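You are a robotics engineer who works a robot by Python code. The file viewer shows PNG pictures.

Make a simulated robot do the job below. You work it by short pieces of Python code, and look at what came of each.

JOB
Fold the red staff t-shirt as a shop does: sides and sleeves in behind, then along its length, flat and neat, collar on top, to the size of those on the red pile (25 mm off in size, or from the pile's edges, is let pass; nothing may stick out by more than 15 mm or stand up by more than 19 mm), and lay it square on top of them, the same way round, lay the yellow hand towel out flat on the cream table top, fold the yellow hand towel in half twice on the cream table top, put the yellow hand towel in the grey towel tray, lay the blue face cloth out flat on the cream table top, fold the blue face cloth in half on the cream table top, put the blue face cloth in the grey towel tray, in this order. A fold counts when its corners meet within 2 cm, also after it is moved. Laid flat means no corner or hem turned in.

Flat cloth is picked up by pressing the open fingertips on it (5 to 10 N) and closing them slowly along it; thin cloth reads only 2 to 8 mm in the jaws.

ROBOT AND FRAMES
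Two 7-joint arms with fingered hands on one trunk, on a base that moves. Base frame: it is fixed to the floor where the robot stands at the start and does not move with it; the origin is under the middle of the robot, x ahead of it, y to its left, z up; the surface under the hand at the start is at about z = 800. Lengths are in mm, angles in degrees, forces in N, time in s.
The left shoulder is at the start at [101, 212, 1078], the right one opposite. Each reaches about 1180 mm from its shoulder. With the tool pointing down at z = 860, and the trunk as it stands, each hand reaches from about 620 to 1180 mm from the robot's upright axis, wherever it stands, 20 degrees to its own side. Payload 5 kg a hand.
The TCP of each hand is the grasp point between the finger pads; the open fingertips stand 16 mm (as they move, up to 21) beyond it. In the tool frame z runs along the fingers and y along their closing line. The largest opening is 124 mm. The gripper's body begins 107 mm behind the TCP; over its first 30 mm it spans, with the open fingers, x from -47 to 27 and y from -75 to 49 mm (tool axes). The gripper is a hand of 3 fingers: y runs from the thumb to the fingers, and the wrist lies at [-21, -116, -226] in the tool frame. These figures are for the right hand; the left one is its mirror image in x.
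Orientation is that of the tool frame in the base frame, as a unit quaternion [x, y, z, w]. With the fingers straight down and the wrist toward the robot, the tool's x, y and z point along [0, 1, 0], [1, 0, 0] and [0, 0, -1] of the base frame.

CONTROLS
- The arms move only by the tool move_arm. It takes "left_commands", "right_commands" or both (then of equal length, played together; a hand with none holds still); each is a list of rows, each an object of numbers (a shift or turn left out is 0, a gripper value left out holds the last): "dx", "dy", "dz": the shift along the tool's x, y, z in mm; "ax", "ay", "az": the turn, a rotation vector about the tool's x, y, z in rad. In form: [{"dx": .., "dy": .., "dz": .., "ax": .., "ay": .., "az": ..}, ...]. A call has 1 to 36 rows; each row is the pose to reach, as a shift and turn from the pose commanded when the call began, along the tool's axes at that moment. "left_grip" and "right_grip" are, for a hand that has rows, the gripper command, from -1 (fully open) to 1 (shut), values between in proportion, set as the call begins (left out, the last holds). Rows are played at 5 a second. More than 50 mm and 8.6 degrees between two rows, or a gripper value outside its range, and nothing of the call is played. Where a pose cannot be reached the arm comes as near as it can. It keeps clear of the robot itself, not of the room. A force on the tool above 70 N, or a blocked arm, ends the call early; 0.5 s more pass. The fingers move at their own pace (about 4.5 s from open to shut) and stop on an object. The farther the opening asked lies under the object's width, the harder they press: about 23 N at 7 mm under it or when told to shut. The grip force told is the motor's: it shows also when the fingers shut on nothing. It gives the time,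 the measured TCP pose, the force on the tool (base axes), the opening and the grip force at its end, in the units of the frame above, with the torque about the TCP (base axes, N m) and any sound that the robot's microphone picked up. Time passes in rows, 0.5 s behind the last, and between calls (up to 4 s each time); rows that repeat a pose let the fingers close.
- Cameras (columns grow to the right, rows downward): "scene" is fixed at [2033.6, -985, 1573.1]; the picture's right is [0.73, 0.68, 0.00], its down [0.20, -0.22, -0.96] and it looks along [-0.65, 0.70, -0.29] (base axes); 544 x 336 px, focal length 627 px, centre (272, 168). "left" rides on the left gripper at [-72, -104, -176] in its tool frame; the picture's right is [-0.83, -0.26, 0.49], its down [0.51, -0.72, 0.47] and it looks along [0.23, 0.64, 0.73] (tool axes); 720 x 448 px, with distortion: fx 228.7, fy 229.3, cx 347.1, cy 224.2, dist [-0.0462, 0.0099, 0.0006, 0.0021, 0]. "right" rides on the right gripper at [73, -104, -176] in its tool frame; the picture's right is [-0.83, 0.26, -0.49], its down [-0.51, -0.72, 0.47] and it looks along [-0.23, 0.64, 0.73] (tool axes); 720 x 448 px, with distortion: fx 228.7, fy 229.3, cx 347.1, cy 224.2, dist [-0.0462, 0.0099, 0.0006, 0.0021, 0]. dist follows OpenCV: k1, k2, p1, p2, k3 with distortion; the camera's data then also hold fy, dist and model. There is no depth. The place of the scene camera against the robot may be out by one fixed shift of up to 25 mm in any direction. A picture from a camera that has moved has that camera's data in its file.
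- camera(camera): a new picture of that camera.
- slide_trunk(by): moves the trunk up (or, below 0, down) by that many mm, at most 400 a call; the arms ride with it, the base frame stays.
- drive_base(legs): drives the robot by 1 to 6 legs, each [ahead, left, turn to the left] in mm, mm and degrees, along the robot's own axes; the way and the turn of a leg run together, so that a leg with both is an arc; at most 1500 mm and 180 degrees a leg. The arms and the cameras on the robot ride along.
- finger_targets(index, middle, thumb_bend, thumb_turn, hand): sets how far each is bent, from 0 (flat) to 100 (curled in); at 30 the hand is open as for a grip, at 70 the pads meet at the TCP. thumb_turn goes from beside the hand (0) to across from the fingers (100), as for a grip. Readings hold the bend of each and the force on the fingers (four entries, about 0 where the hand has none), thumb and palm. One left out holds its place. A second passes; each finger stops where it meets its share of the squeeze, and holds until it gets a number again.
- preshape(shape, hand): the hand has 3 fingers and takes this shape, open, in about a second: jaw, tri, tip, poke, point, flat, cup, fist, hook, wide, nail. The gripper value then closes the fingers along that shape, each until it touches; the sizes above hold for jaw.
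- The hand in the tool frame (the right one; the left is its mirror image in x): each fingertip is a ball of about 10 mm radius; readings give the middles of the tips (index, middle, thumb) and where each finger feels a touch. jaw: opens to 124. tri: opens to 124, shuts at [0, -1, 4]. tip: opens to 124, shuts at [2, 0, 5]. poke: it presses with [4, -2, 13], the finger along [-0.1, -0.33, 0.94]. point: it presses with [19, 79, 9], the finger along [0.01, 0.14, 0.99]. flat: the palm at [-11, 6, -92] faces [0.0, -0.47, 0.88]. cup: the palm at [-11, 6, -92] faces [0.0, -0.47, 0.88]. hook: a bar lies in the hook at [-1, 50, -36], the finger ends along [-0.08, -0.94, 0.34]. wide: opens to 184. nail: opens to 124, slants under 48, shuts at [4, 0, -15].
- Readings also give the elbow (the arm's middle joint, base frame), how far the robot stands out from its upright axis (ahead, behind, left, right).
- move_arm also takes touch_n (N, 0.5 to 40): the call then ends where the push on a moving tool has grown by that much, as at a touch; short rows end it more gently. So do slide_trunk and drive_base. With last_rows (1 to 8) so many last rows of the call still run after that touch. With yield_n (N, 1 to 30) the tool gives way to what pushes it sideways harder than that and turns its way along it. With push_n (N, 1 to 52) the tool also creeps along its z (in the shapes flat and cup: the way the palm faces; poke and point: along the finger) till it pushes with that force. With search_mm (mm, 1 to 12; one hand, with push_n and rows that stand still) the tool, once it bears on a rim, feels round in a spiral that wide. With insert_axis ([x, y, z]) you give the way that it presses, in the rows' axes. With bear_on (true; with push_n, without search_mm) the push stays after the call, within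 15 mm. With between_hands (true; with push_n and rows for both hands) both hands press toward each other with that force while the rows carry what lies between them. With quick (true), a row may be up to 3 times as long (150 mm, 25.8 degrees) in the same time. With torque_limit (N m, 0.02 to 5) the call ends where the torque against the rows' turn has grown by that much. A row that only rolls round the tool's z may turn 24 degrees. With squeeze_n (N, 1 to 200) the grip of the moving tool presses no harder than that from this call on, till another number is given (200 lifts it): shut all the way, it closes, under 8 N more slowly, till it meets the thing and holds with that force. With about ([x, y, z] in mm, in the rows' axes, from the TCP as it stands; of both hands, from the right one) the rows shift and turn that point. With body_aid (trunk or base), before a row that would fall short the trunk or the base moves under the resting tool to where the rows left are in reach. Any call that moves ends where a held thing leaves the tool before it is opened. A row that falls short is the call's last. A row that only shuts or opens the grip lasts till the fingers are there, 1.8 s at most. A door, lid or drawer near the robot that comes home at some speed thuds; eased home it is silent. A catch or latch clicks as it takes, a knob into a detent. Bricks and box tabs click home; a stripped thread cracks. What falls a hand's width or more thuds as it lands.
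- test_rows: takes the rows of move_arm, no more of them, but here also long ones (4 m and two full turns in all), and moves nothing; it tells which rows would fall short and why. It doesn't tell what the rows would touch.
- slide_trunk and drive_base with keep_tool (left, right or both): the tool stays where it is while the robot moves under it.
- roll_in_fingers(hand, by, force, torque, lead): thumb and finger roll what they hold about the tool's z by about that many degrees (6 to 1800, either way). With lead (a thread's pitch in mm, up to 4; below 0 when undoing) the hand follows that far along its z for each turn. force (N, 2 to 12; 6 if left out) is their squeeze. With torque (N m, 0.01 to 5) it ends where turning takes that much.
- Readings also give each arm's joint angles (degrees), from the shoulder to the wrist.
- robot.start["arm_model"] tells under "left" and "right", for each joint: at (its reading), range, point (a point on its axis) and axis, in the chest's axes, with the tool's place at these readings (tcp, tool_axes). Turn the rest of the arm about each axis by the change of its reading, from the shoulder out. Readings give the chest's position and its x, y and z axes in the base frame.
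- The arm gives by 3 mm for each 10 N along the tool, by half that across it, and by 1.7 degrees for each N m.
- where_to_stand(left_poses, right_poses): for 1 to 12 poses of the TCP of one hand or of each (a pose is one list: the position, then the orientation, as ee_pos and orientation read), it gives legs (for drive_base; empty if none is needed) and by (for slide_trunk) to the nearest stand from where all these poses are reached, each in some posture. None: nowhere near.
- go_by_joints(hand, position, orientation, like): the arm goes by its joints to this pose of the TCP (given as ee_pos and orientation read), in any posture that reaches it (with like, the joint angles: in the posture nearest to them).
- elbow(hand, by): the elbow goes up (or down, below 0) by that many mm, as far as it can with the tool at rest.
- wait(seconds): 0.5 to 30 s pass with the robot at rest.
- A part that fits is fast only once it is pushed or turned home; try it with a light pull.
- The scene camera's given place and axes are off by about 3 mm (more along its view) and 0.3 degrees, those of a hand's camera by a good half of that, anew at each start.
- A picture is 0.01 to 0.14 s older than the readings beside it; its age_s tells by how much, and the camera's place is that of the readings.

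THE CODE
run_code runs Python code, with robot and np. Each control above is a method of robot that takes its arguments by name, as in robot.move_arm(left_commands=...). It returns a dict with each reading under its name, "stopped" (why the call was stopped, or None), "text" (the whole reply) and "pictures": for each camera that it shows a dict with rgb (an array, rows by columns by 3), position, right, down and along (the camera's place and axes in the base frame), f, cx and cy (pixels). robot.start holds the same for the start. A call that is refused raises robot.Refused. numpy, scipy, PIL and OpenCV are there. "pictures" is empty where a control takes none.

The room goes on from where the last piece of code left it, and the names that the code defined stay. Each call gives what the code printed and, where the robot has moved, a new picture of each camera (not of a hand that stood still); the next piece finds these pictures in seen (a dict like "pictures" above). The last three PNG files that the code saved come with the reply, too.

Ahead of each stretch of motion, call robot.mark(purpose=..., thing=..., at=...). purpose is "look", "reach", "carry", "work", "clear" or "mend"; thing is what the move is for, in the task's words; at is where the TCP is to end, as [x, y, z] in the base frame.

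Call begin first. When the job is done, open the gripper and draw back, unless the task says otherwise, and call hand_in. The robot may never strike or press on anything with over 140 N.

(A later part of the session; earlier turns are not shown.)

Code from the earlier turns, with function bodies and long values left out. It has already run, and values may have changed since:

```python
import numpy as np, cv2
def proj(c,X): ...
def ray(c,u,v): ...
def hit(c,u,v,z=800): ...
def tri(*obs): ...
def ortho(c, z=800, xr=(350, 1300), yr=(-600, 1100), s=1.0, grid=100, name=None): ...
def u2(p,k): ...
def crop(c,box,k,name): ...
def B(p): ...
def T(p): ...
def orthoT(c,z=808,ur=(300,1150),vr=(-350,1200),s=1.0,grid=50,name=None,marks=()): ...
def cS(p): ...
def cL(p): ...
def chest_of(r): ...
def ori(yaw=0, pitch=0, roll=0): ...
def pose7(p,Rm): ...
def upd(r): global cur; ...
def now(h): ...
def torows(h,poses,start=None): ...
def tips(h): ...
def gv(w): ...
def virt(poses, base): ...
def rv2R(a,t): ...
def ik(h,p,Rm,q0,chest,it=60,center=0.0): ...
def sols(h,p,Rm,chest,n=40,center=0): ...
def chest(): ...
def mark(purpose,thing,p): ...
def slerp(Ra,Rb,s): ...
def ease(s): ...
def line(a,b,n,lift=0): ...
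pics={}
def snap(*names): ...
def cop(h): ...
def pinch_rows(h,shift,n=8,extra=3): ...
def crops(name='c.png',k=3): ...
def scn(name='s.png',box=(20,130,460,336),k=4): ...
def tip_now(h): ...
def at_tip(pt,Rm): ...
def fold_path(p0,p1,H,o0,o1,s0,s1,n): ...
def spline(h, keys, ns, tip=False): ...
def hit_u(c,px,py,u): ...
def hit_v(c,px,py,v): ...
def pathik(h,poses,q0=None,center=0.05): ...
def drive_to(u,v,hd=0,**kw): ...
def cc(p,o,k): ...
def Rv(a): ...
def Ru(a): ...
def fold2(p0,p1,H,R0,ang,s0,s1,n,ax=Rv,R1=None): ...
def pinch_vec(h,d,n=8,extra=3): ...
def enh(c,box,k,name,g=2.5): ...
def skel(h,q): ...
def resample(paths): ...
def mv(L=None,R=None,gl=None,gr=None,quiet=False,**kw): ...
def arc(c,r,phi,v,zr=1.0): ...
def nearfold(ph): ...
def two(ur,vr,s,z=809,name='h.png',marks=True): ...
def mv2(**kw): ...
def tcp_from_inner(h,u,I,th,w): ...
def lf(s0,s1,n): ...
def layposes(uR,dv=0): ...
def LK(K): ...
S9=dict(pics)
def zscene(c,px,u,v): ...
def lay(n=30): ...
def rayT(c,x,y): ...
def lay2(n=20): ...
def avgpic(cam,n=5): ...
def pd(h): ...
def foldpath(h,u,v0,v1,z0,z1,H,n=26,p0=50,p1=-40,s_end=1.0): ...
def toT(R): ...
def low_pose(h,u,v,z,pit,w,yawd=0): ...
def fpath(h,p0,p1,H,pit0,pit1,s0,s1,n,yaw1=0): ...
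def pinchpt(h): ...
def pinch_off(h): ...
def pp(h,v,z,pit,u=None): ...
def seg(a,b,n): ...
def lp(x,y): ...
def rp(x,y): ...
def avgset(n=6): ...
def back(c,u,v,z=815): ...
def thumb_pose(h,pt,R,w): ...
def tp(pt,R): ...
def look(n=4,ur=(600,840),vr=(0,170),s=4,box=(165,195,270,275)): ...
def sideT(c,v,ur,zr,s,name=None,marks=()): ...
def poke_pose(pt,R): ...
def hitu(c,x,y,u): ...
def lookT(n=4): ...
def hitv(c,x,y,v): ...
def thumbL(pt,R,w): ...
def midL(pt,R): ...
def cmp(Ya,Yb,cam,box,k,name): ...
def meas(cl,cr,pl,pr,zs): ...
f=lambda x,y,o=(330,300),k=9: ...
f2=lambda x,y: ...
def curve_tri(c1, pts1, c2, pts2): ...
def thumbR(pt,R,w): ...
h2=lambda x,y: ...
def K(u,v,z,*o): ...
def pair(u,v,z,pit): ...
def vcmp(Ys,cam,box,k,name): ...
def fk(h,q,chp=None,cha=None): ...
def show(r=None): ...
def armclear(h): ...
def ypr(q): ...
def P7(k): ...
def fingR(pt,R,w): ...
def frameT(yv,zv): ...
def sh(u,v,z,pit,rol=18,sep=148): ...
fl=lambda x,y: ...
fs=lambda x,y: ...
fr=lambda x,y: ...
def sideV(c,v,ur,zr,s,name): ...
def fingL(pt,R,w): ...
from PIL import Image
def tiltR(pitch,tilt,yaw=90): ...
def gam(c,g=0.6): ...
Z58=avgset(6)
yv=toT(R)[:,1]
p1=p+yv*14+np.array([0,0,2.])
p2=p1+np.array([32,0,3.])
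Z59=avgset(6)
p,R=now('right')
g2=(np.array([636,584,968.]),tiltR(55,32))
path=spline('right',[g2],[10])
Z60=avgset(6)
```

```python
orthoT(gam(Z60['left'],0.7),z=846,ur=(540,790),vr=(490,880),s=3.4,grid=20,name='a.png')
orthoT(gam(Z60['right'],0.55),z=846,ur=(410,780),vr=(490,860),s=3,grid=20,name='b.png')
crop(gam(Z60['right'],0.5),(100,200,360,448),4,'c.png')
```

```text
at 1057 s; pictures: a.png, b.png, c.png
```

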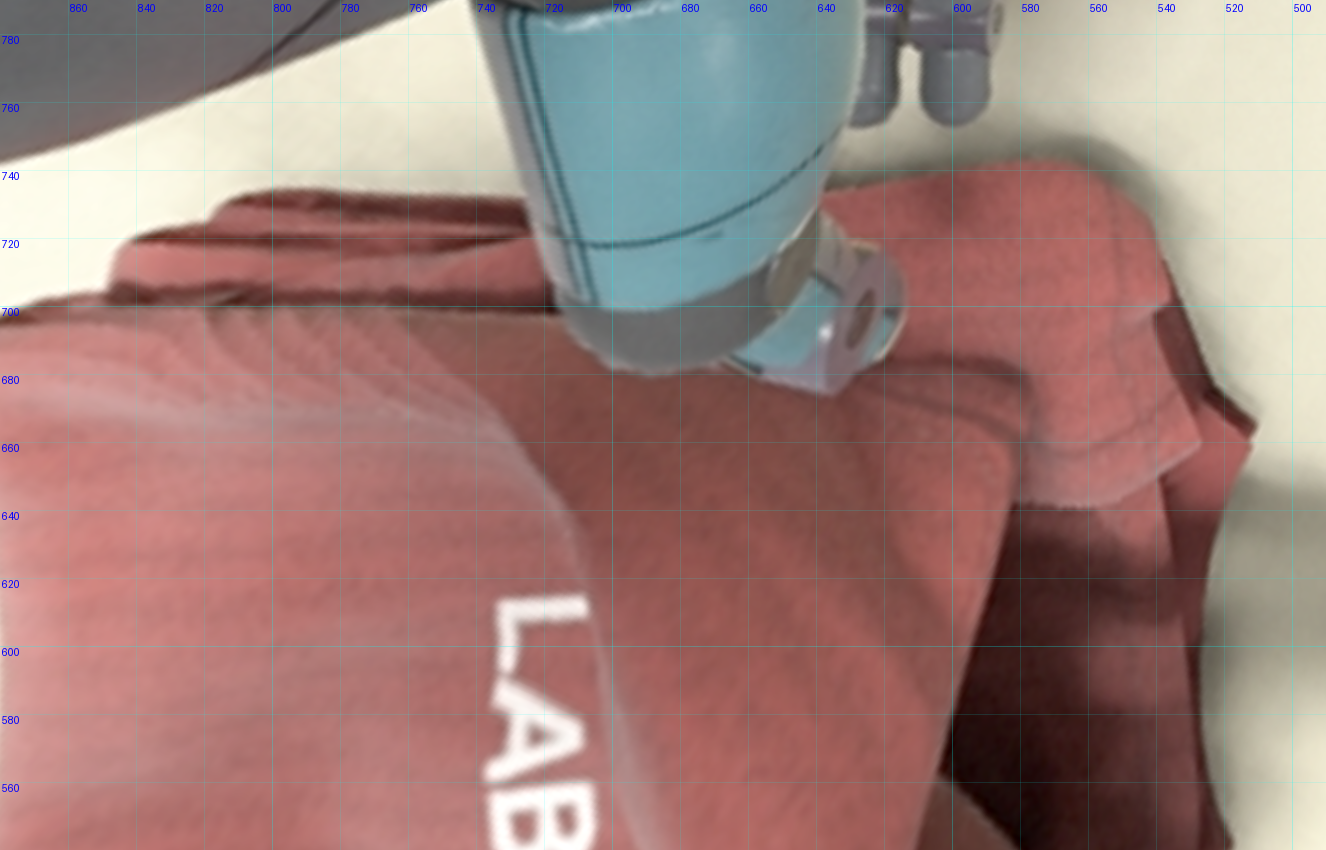

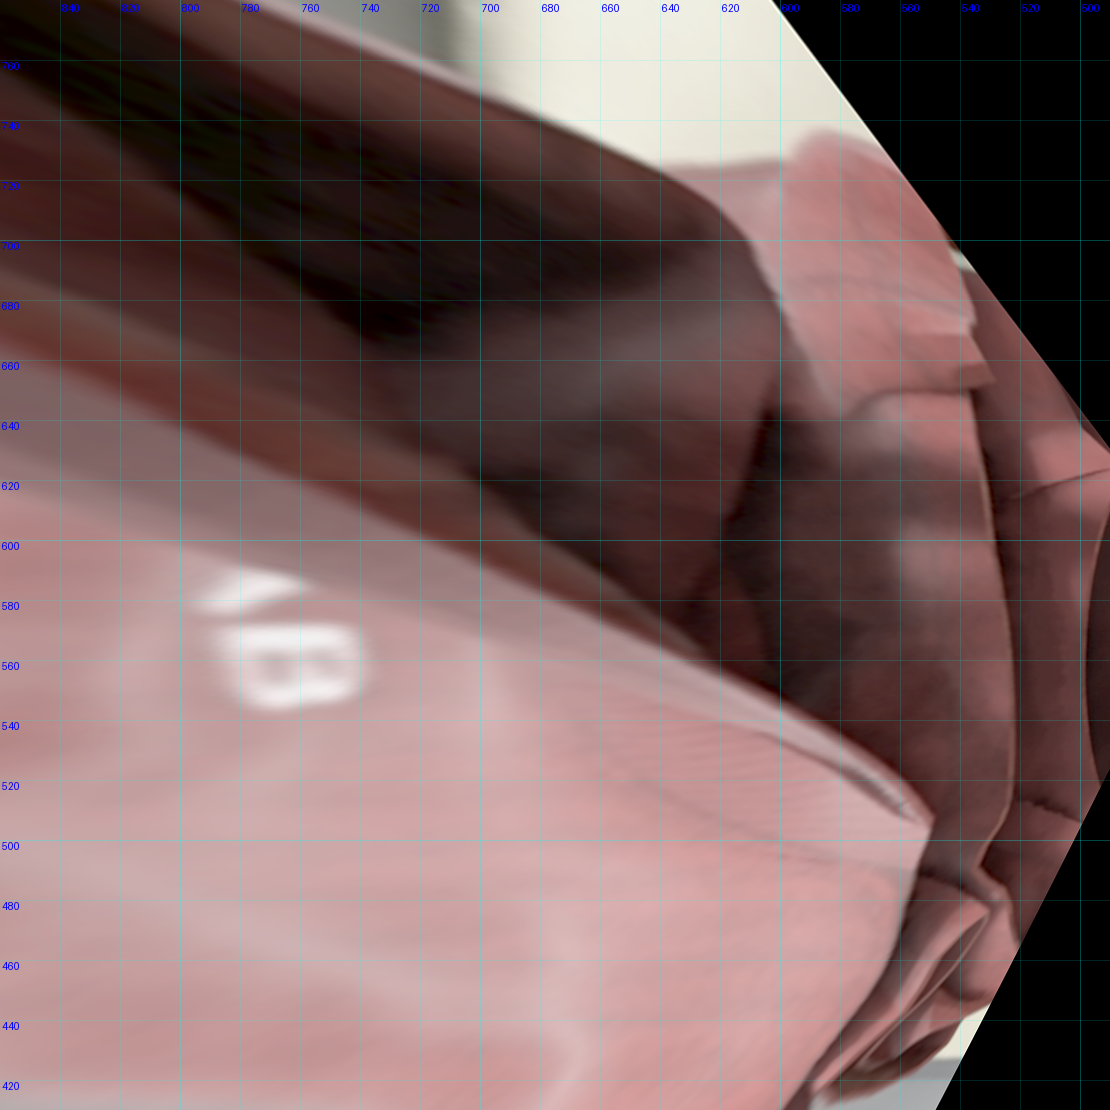

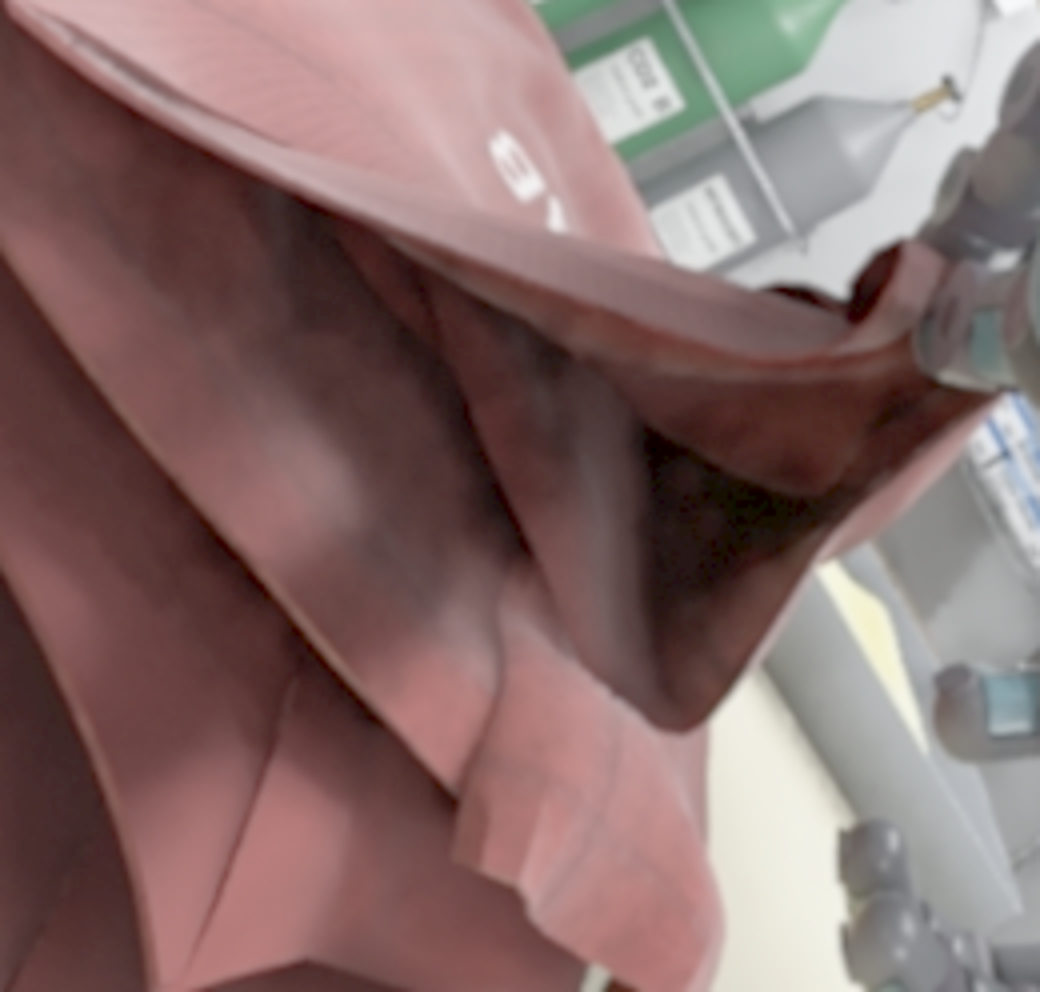

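```python
print(S9.keys())
for k in S9: print(k, np.round(T(S9[k]['position'])))
Image.fromarray(S9['left']['rgb']).resize((1440,896),Image.LANCZOS).save('a.png')
Image.fromarray(S9['right']['rgb']).resize((1440,896),Image.LANCZOS).save('b.png')
crop(gam(S9['scene']),(225,130,355,205),10,'c.png')
```

```text
dict_keys(['scene', 'left', 'right'])
scene [ 1894. -1232.  1573.]
left [ 577.  976. 1163.]
right [ 393.  765. 1164.]
at 1057 s; pictures: a.png, b.png, c.png
```

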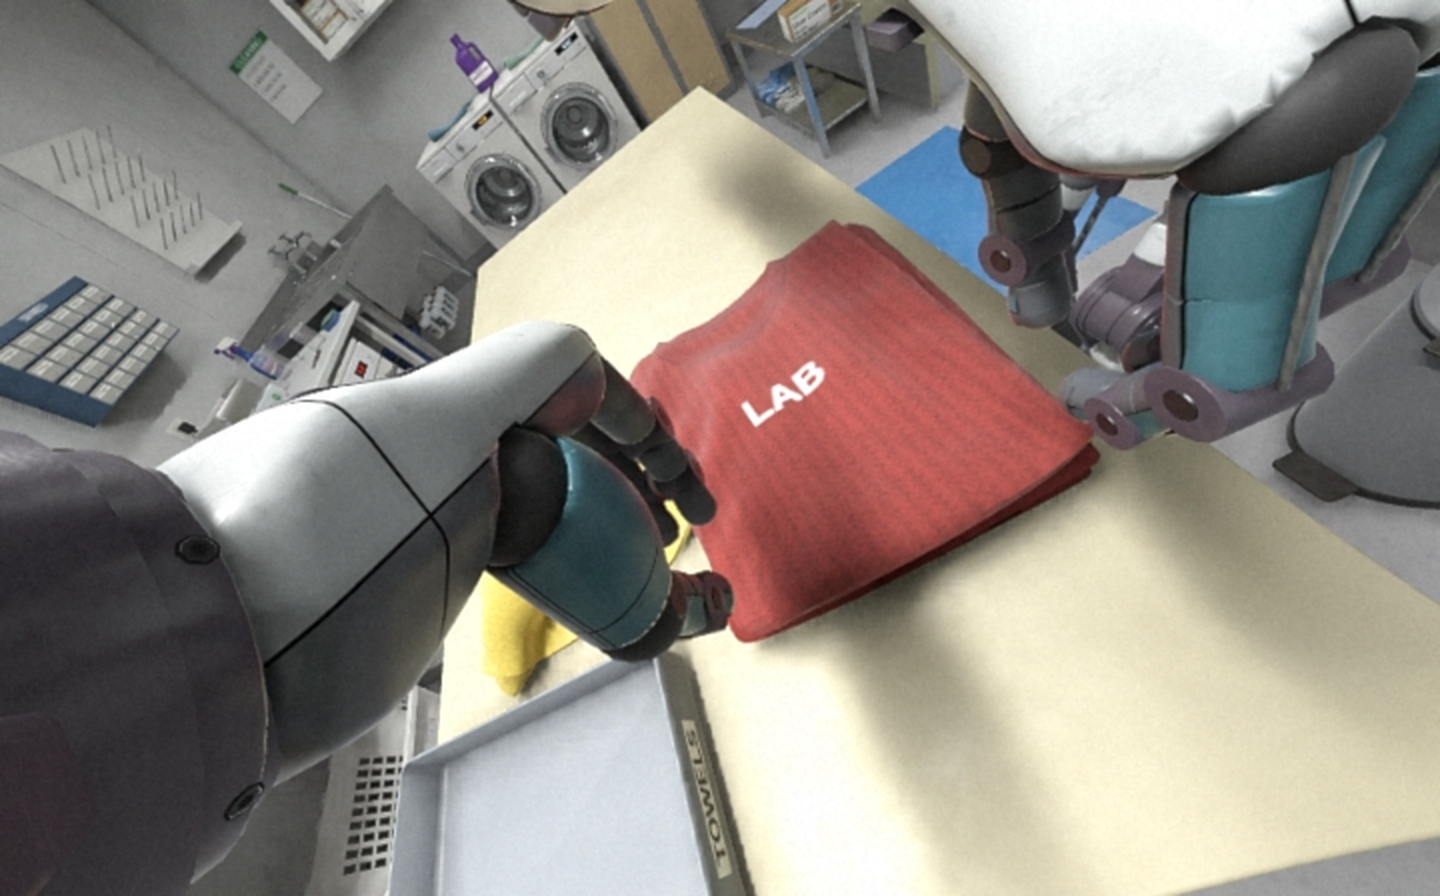

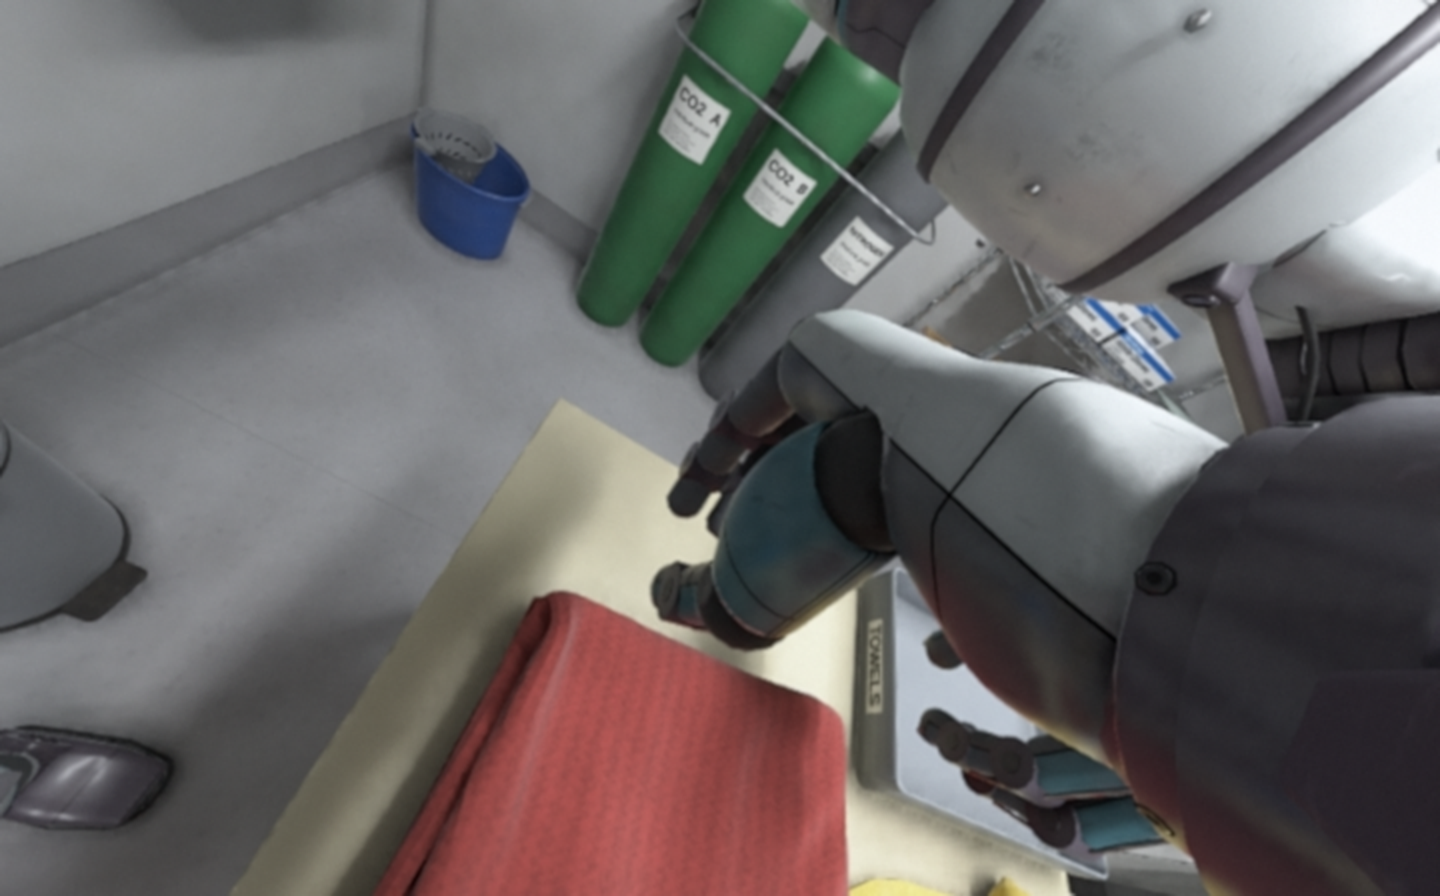

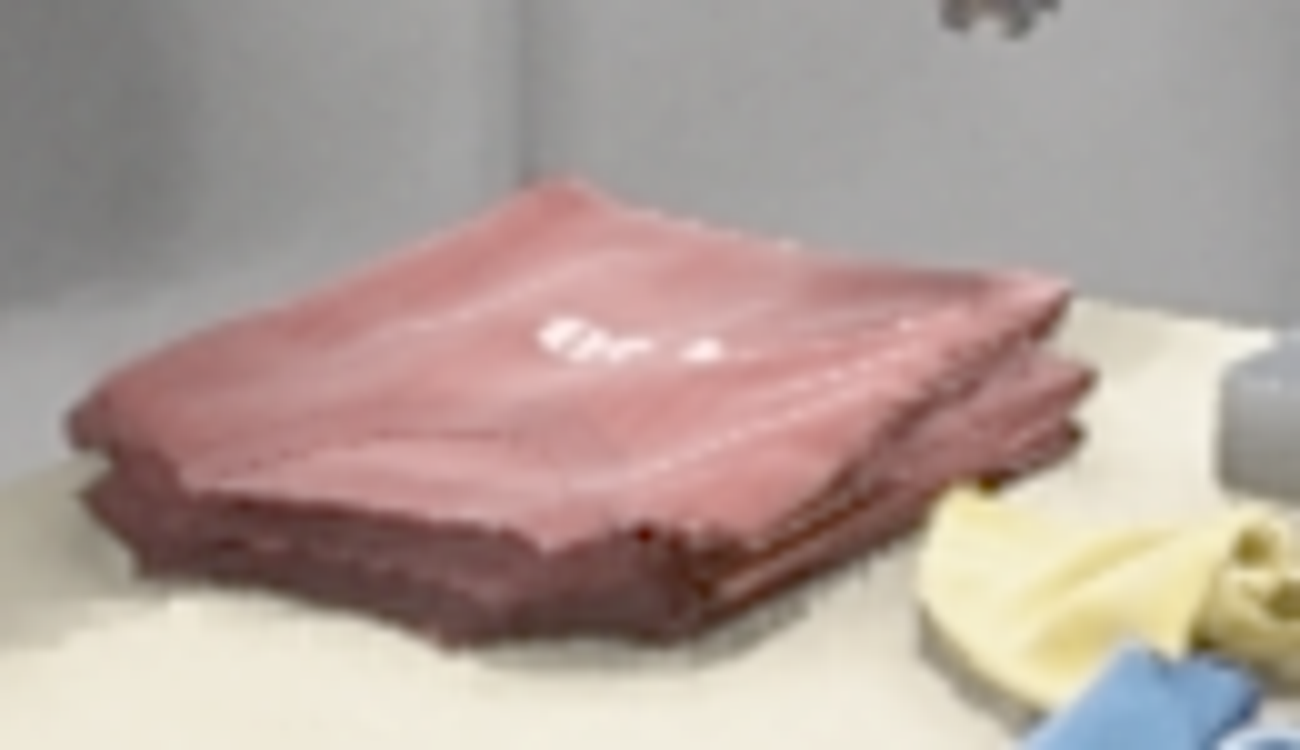

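```python
Rl=ori(0,-42)
a=fingL(np.array([725,562,885.]),Rl,6); b=fingL(np.array([684,556,868.]),Rl,6); c_=fingL(np.array([680,556,843.]),Rl,6)
path=spline('left',[a,b],[6,5])
print(robot.test_rows(left_commands=torows('left',path))['text'][:40], np.round(b[0]))
mark('mend','red staff t-shirt',c_[0])
mv2(L=path,gl=gv(6))
r=mv(L=seg(b,c_[0],10),touch_n=0.7)
print(np.round(tips('left')).tolist(), armclear('left'))
Z61=avgset(6); pics.update(Z61)
sideT(gam(Z61['right']),560,(560,790),(810,990),5,name='a.png')
orthoT(gam(Z61['left'],0.7),z=846,ur=(560,790),vr=(490,760),s=4,grid=20,name='b.png')
```

```text
every row is in reach
left fingertips at [677. 552. 880.]
t 1059.7 stopped: None
  left [678.  552.2 879.8] F [-0.5, 0.4, -0.6] w 4.8 g 0.1 q [71, 26, -62, 85, 61, -100, 50] elb [ 430.  887. 1093.]
  right [636.3 584.  967.8] F [0.2, -0.3, -0.1] w 0.0 g 14.4 q [48, 33, -49, 97, 132, -47, -117] elb [301.  44. 996.]
t 1061.3 stopped: stopped in row 5 (left hand): the force on the tool changed by as much as was asked; the commanded pose now lies on the row's line, as far along as the tool got
  left [676.1 552.5 873.7] F [-0.6, 0.3, -0.2] w 4.8 g 0.2 q [70, 26, -62, 85, 61, -100, 50] elb [ 429.  887. 1090.]
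  right [636.3 584.  967.7] F [0.3, -0.4, 0.0] w 0.0 g 13.7 q [48, 33, -49, 97, 132, -47, -117] elb [300.  44. 996.]
!! stopped in row 5 (left hand): the force on the tool changed by as much as was asked; the commanded pose now lies on the row's line, as far along as the tool got []
[[683.0, 544.0, 862.0], [681.0, 568.0, 861.0], [664.0, 553.0, 880.0]] [([429.0, 887.0], 1030), ([538.0, 778.0], 1028), ([600.0, 715.0], 1033), ([653.0, 662.0], 1045), ([741.0, 574.0], 1063)]
at 1061 s; pictures: scene, left, a.png, b.png
```

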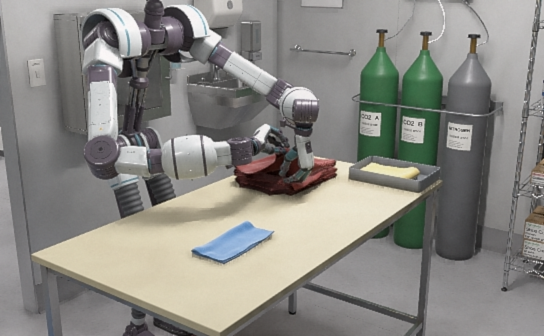

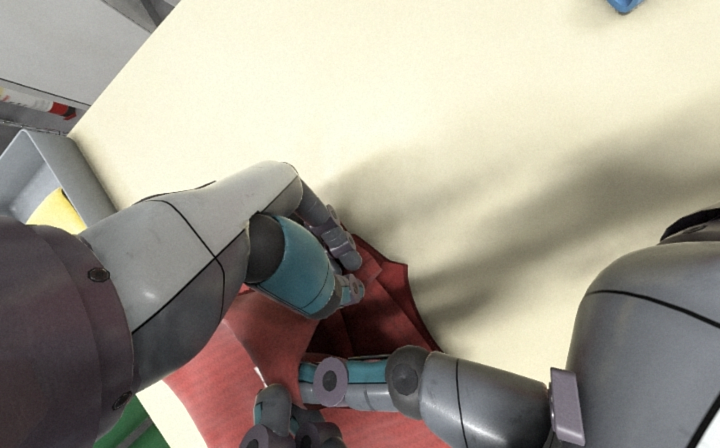

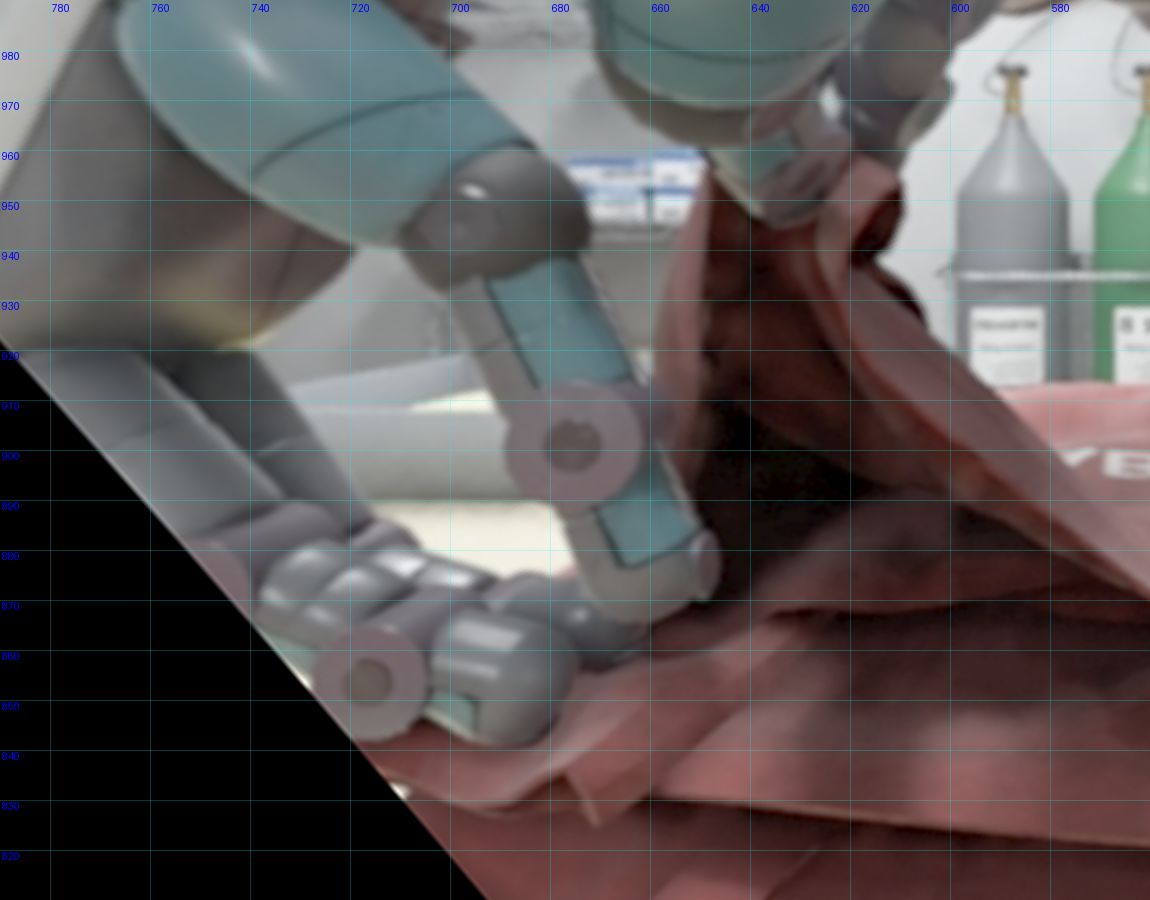

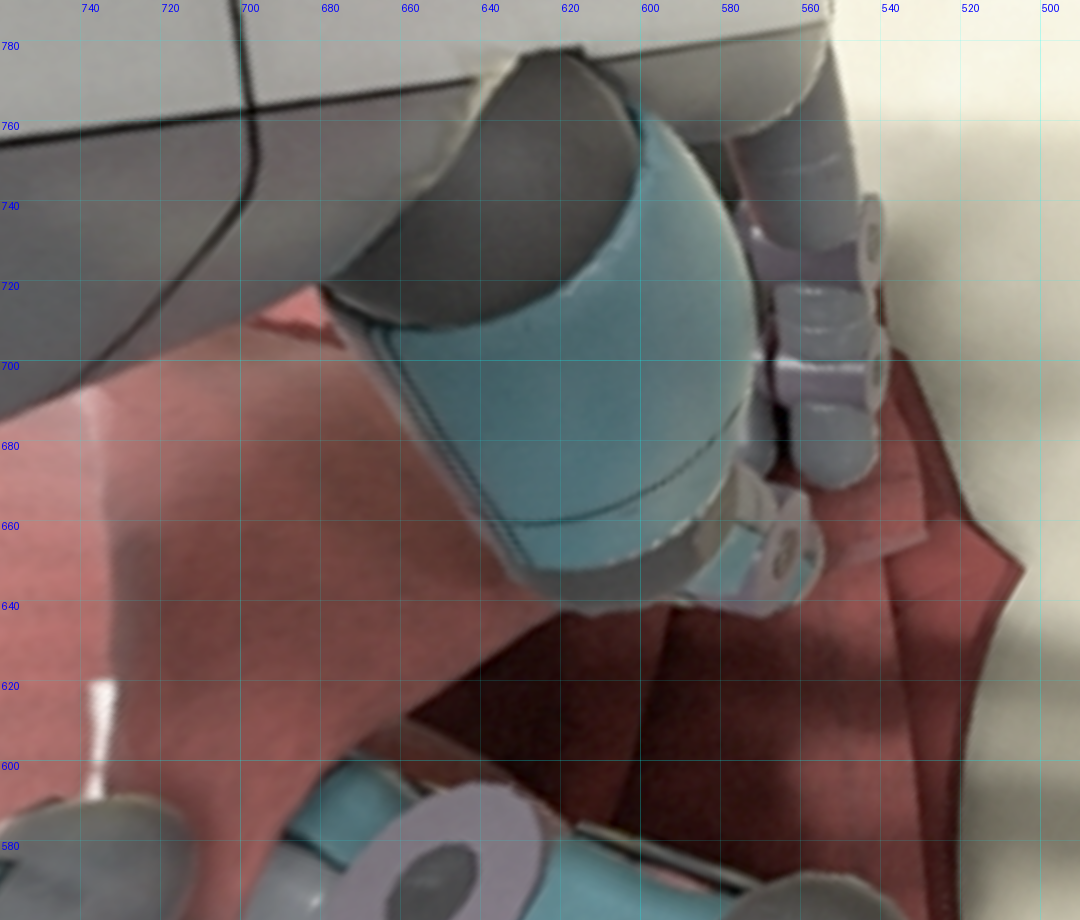

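```python
pl,Rl_=now('left'); pr,Rr_=now('right')
l1=pl+np.array([-6,0,-2.]); l2=pl+np.array([-48,1,-3.])
r2=np.array([588,594,984.])
L=seg((pl,Rl_),l1,2)+seg((l1,Rl_),l2,10)
R_=seg((pr,Rr_),r2,10)+[(r2,Rr_)]*2
print(robot.test_rows(left_commands=torows('left',L),right_commands=torows('right',R_))['text'][:60])
mark('mend','red staff t-shirt',l2)
r=mv(L=L,R=R_,touch_n=4)
print(np.round(tips('left')).tolist(), pd('right'), armclear('right'))
Z62=avgset(6); pics.update(Z62)
sideT(gam(Z62['right']),560,(480,770),(810,990),4.5,name='a.png')
orthoT(gam(Z62['left'],0.7),z=846,ur=(520,790),vr=(490,760),s=4,grid=20,name='b.png')
crop(gam(Z62['scene']),(225,130,355,205),10,'c.png')
```

```text
every row is in reach
left fingertips at the last pose, as n
t 1064.5 stopped: None
  left [628.5 554.4 870.9] F [-0.1, 0.3, -0.3] w 4.8 g 0.1 q [67, 29, -62, 94, 61, -101, 54] elb [ 406.  911. 1077.]
  right [587.8 594.  984.3] F [0.4, -0.3, 0.1] w 0.0 g 14.4 q [46, 36, -50, 105, 130, -42, -114] elb [281.  24. 998.]
[[635.0, 546.0, 859.0], [634.0, 570.0, 859.0], [616.0, 554.0, 877.0]] [20.  22.6] [([281.0, 24.0], 938), ([389.0, 136.0], 936), ([450.0, 200.0], 942), ([502.0, 254.0], 953), ([588.0, 343.0], 971)]
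at 1065 s; pictures: scene, right, left, a.png, b.png, c.png
```

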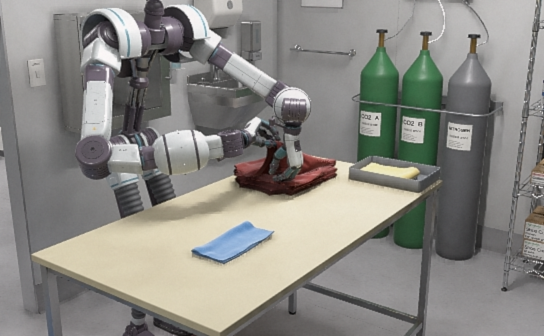

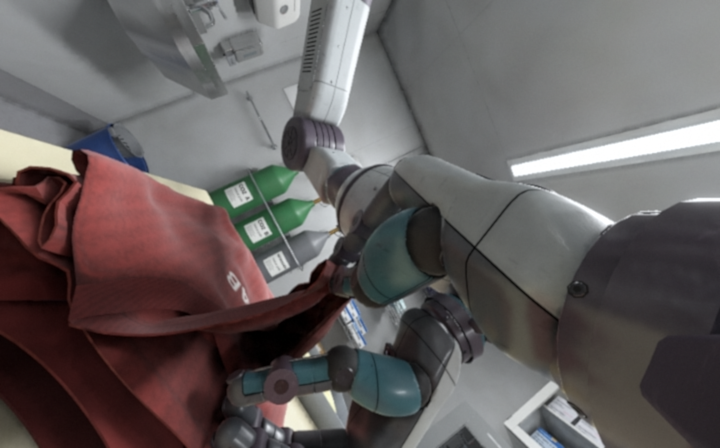

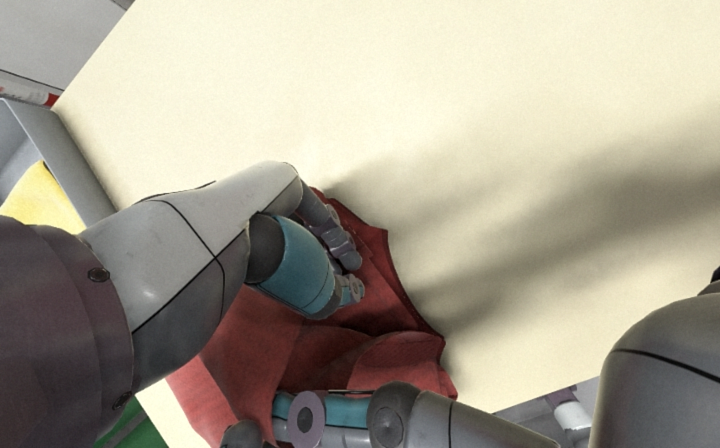

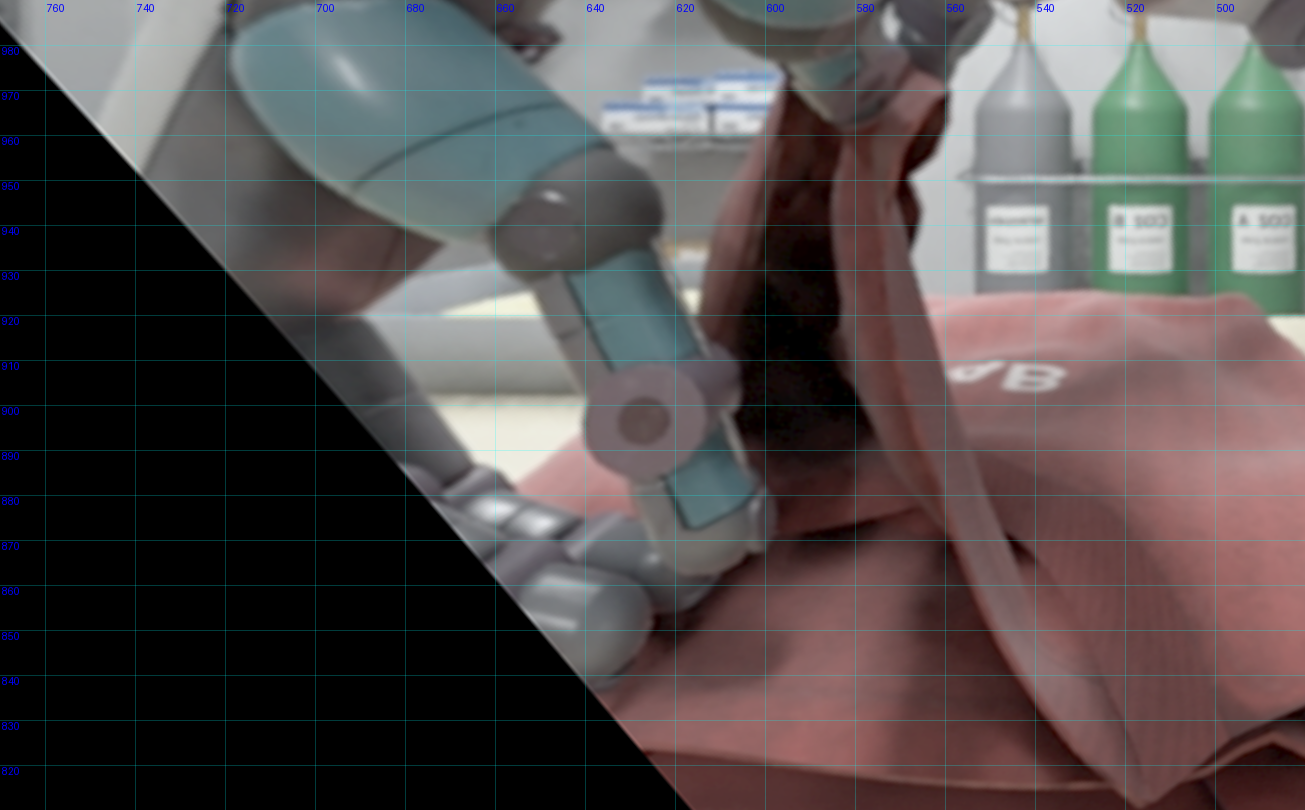

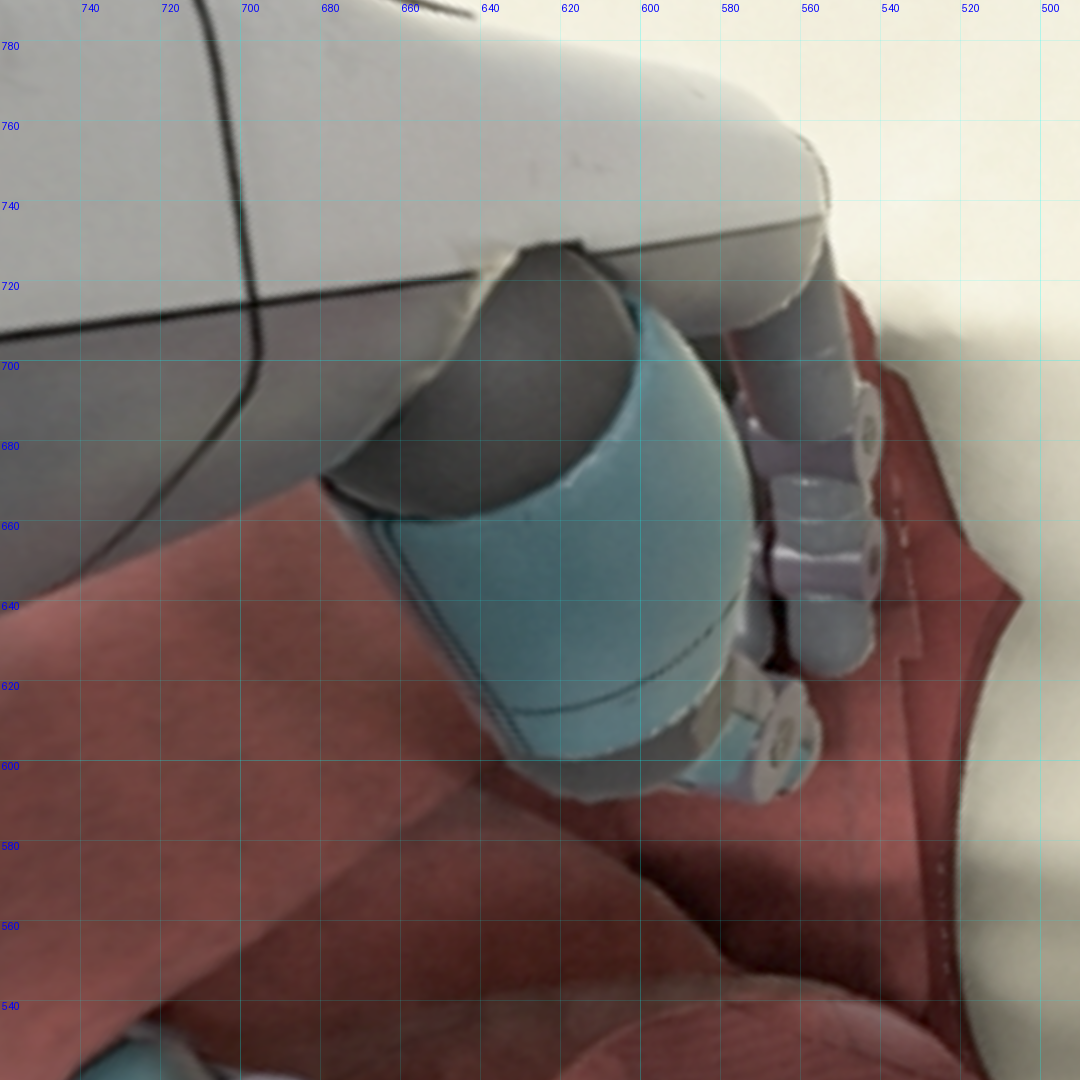

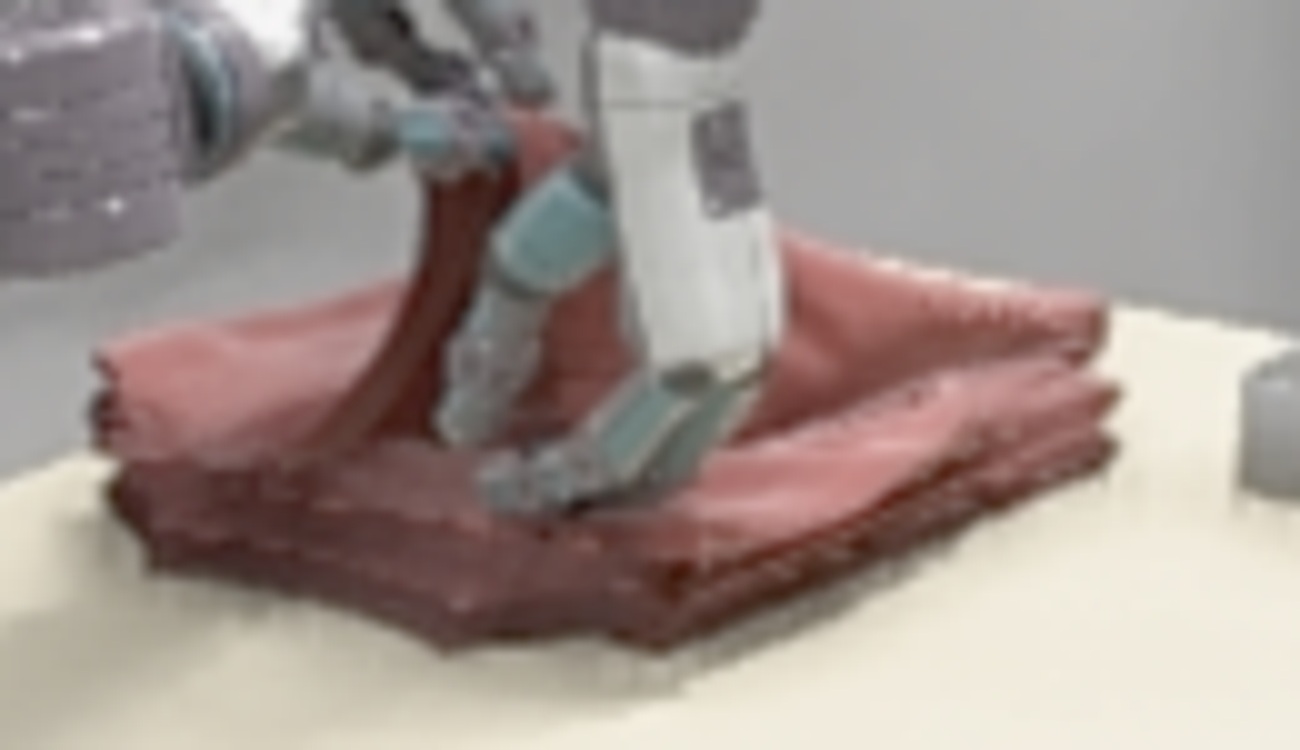

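```python
pl,Rl_=now('left'); pr,Rr_=now('right')
l1=pl+np.array([-1,0,-3.]); l2=pl+np.array([-17,0,-3.5])
r2=pr+np.array([-14,0,0.])
L=seg((pl,Rl_),l1,1)+seg((l1,Rl_),l2,5)
R_=seg((pr,Rr_),r2,6)
mark('mend','red staff t-shirt',l2)
r=mv(L=L,R=R_,touch_n=3)
pl,Rl_=now('left')
k1=(pl+np.array([3,-3,14.]),Rl_); k2=(pl+np.array([50,-8,30.]),Rl_); k3=K(775,540,905,0,-45)
mark('clear','red staff t-shirt',k3[0])
mv2(L=spline('left',[k1,k2,k3],[3,3,6]))
Z63=avgset(6); pics.update(Z63)
sideT(gam(Z63['right']),580,(430,720),(810,990),4.5,name='a.png')
orthoT(gam(Z63['left'],0.7),z=846,ur=(480,770),vr=(490,800),s=3.6,grid=20,name='b.png')
crop(gam(Z63['scene']),(225,130,355,205),10,'c.png')
```

```text
t 1065.7 stopped: stopped in row 3 (left hand): the force on the tool changed by as much as was asked; the commanded pose now lies on the row's line, as far along as the tool got
  left [627.7 554.  869.2] F [-1.3, 0.6, 1.7] w 5.3 g 0.1 q [67, 29, -62, 94, 61, -100, 54] elb [ 405.  911. 1076.]
  right [586.7 594.5 984.3] F [0.3, -0.5, -0.1] w 0.0 g 13.8 q [46, 36, -50, 106, 130, -42, -114] elb [280.  24. 997.]
!! stopped in row 3 (left hand): the force on the tool changed by as much as was asked; the commanded pose now lies on the row's line, as far along as the tool got []
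t 1068.5 stopped: None
  left [775.7 538.7 903.9] F [-0.3, 0.6, -1.0] w 4.9 g 0.0 q [79, 16, -62, 61, 63, -100, 38] elb [ 484.  806. 1137.]
  right [586.7 594.4 984.3] F [0.2, -0.3, 0.0] w 0.0 g 13.9 q [46, 36, -50, 106, 130, -42, -114] elb [280.  24. 998.]
at 1069 s; pictures: scene, left, a.png, b.png, c.png
```

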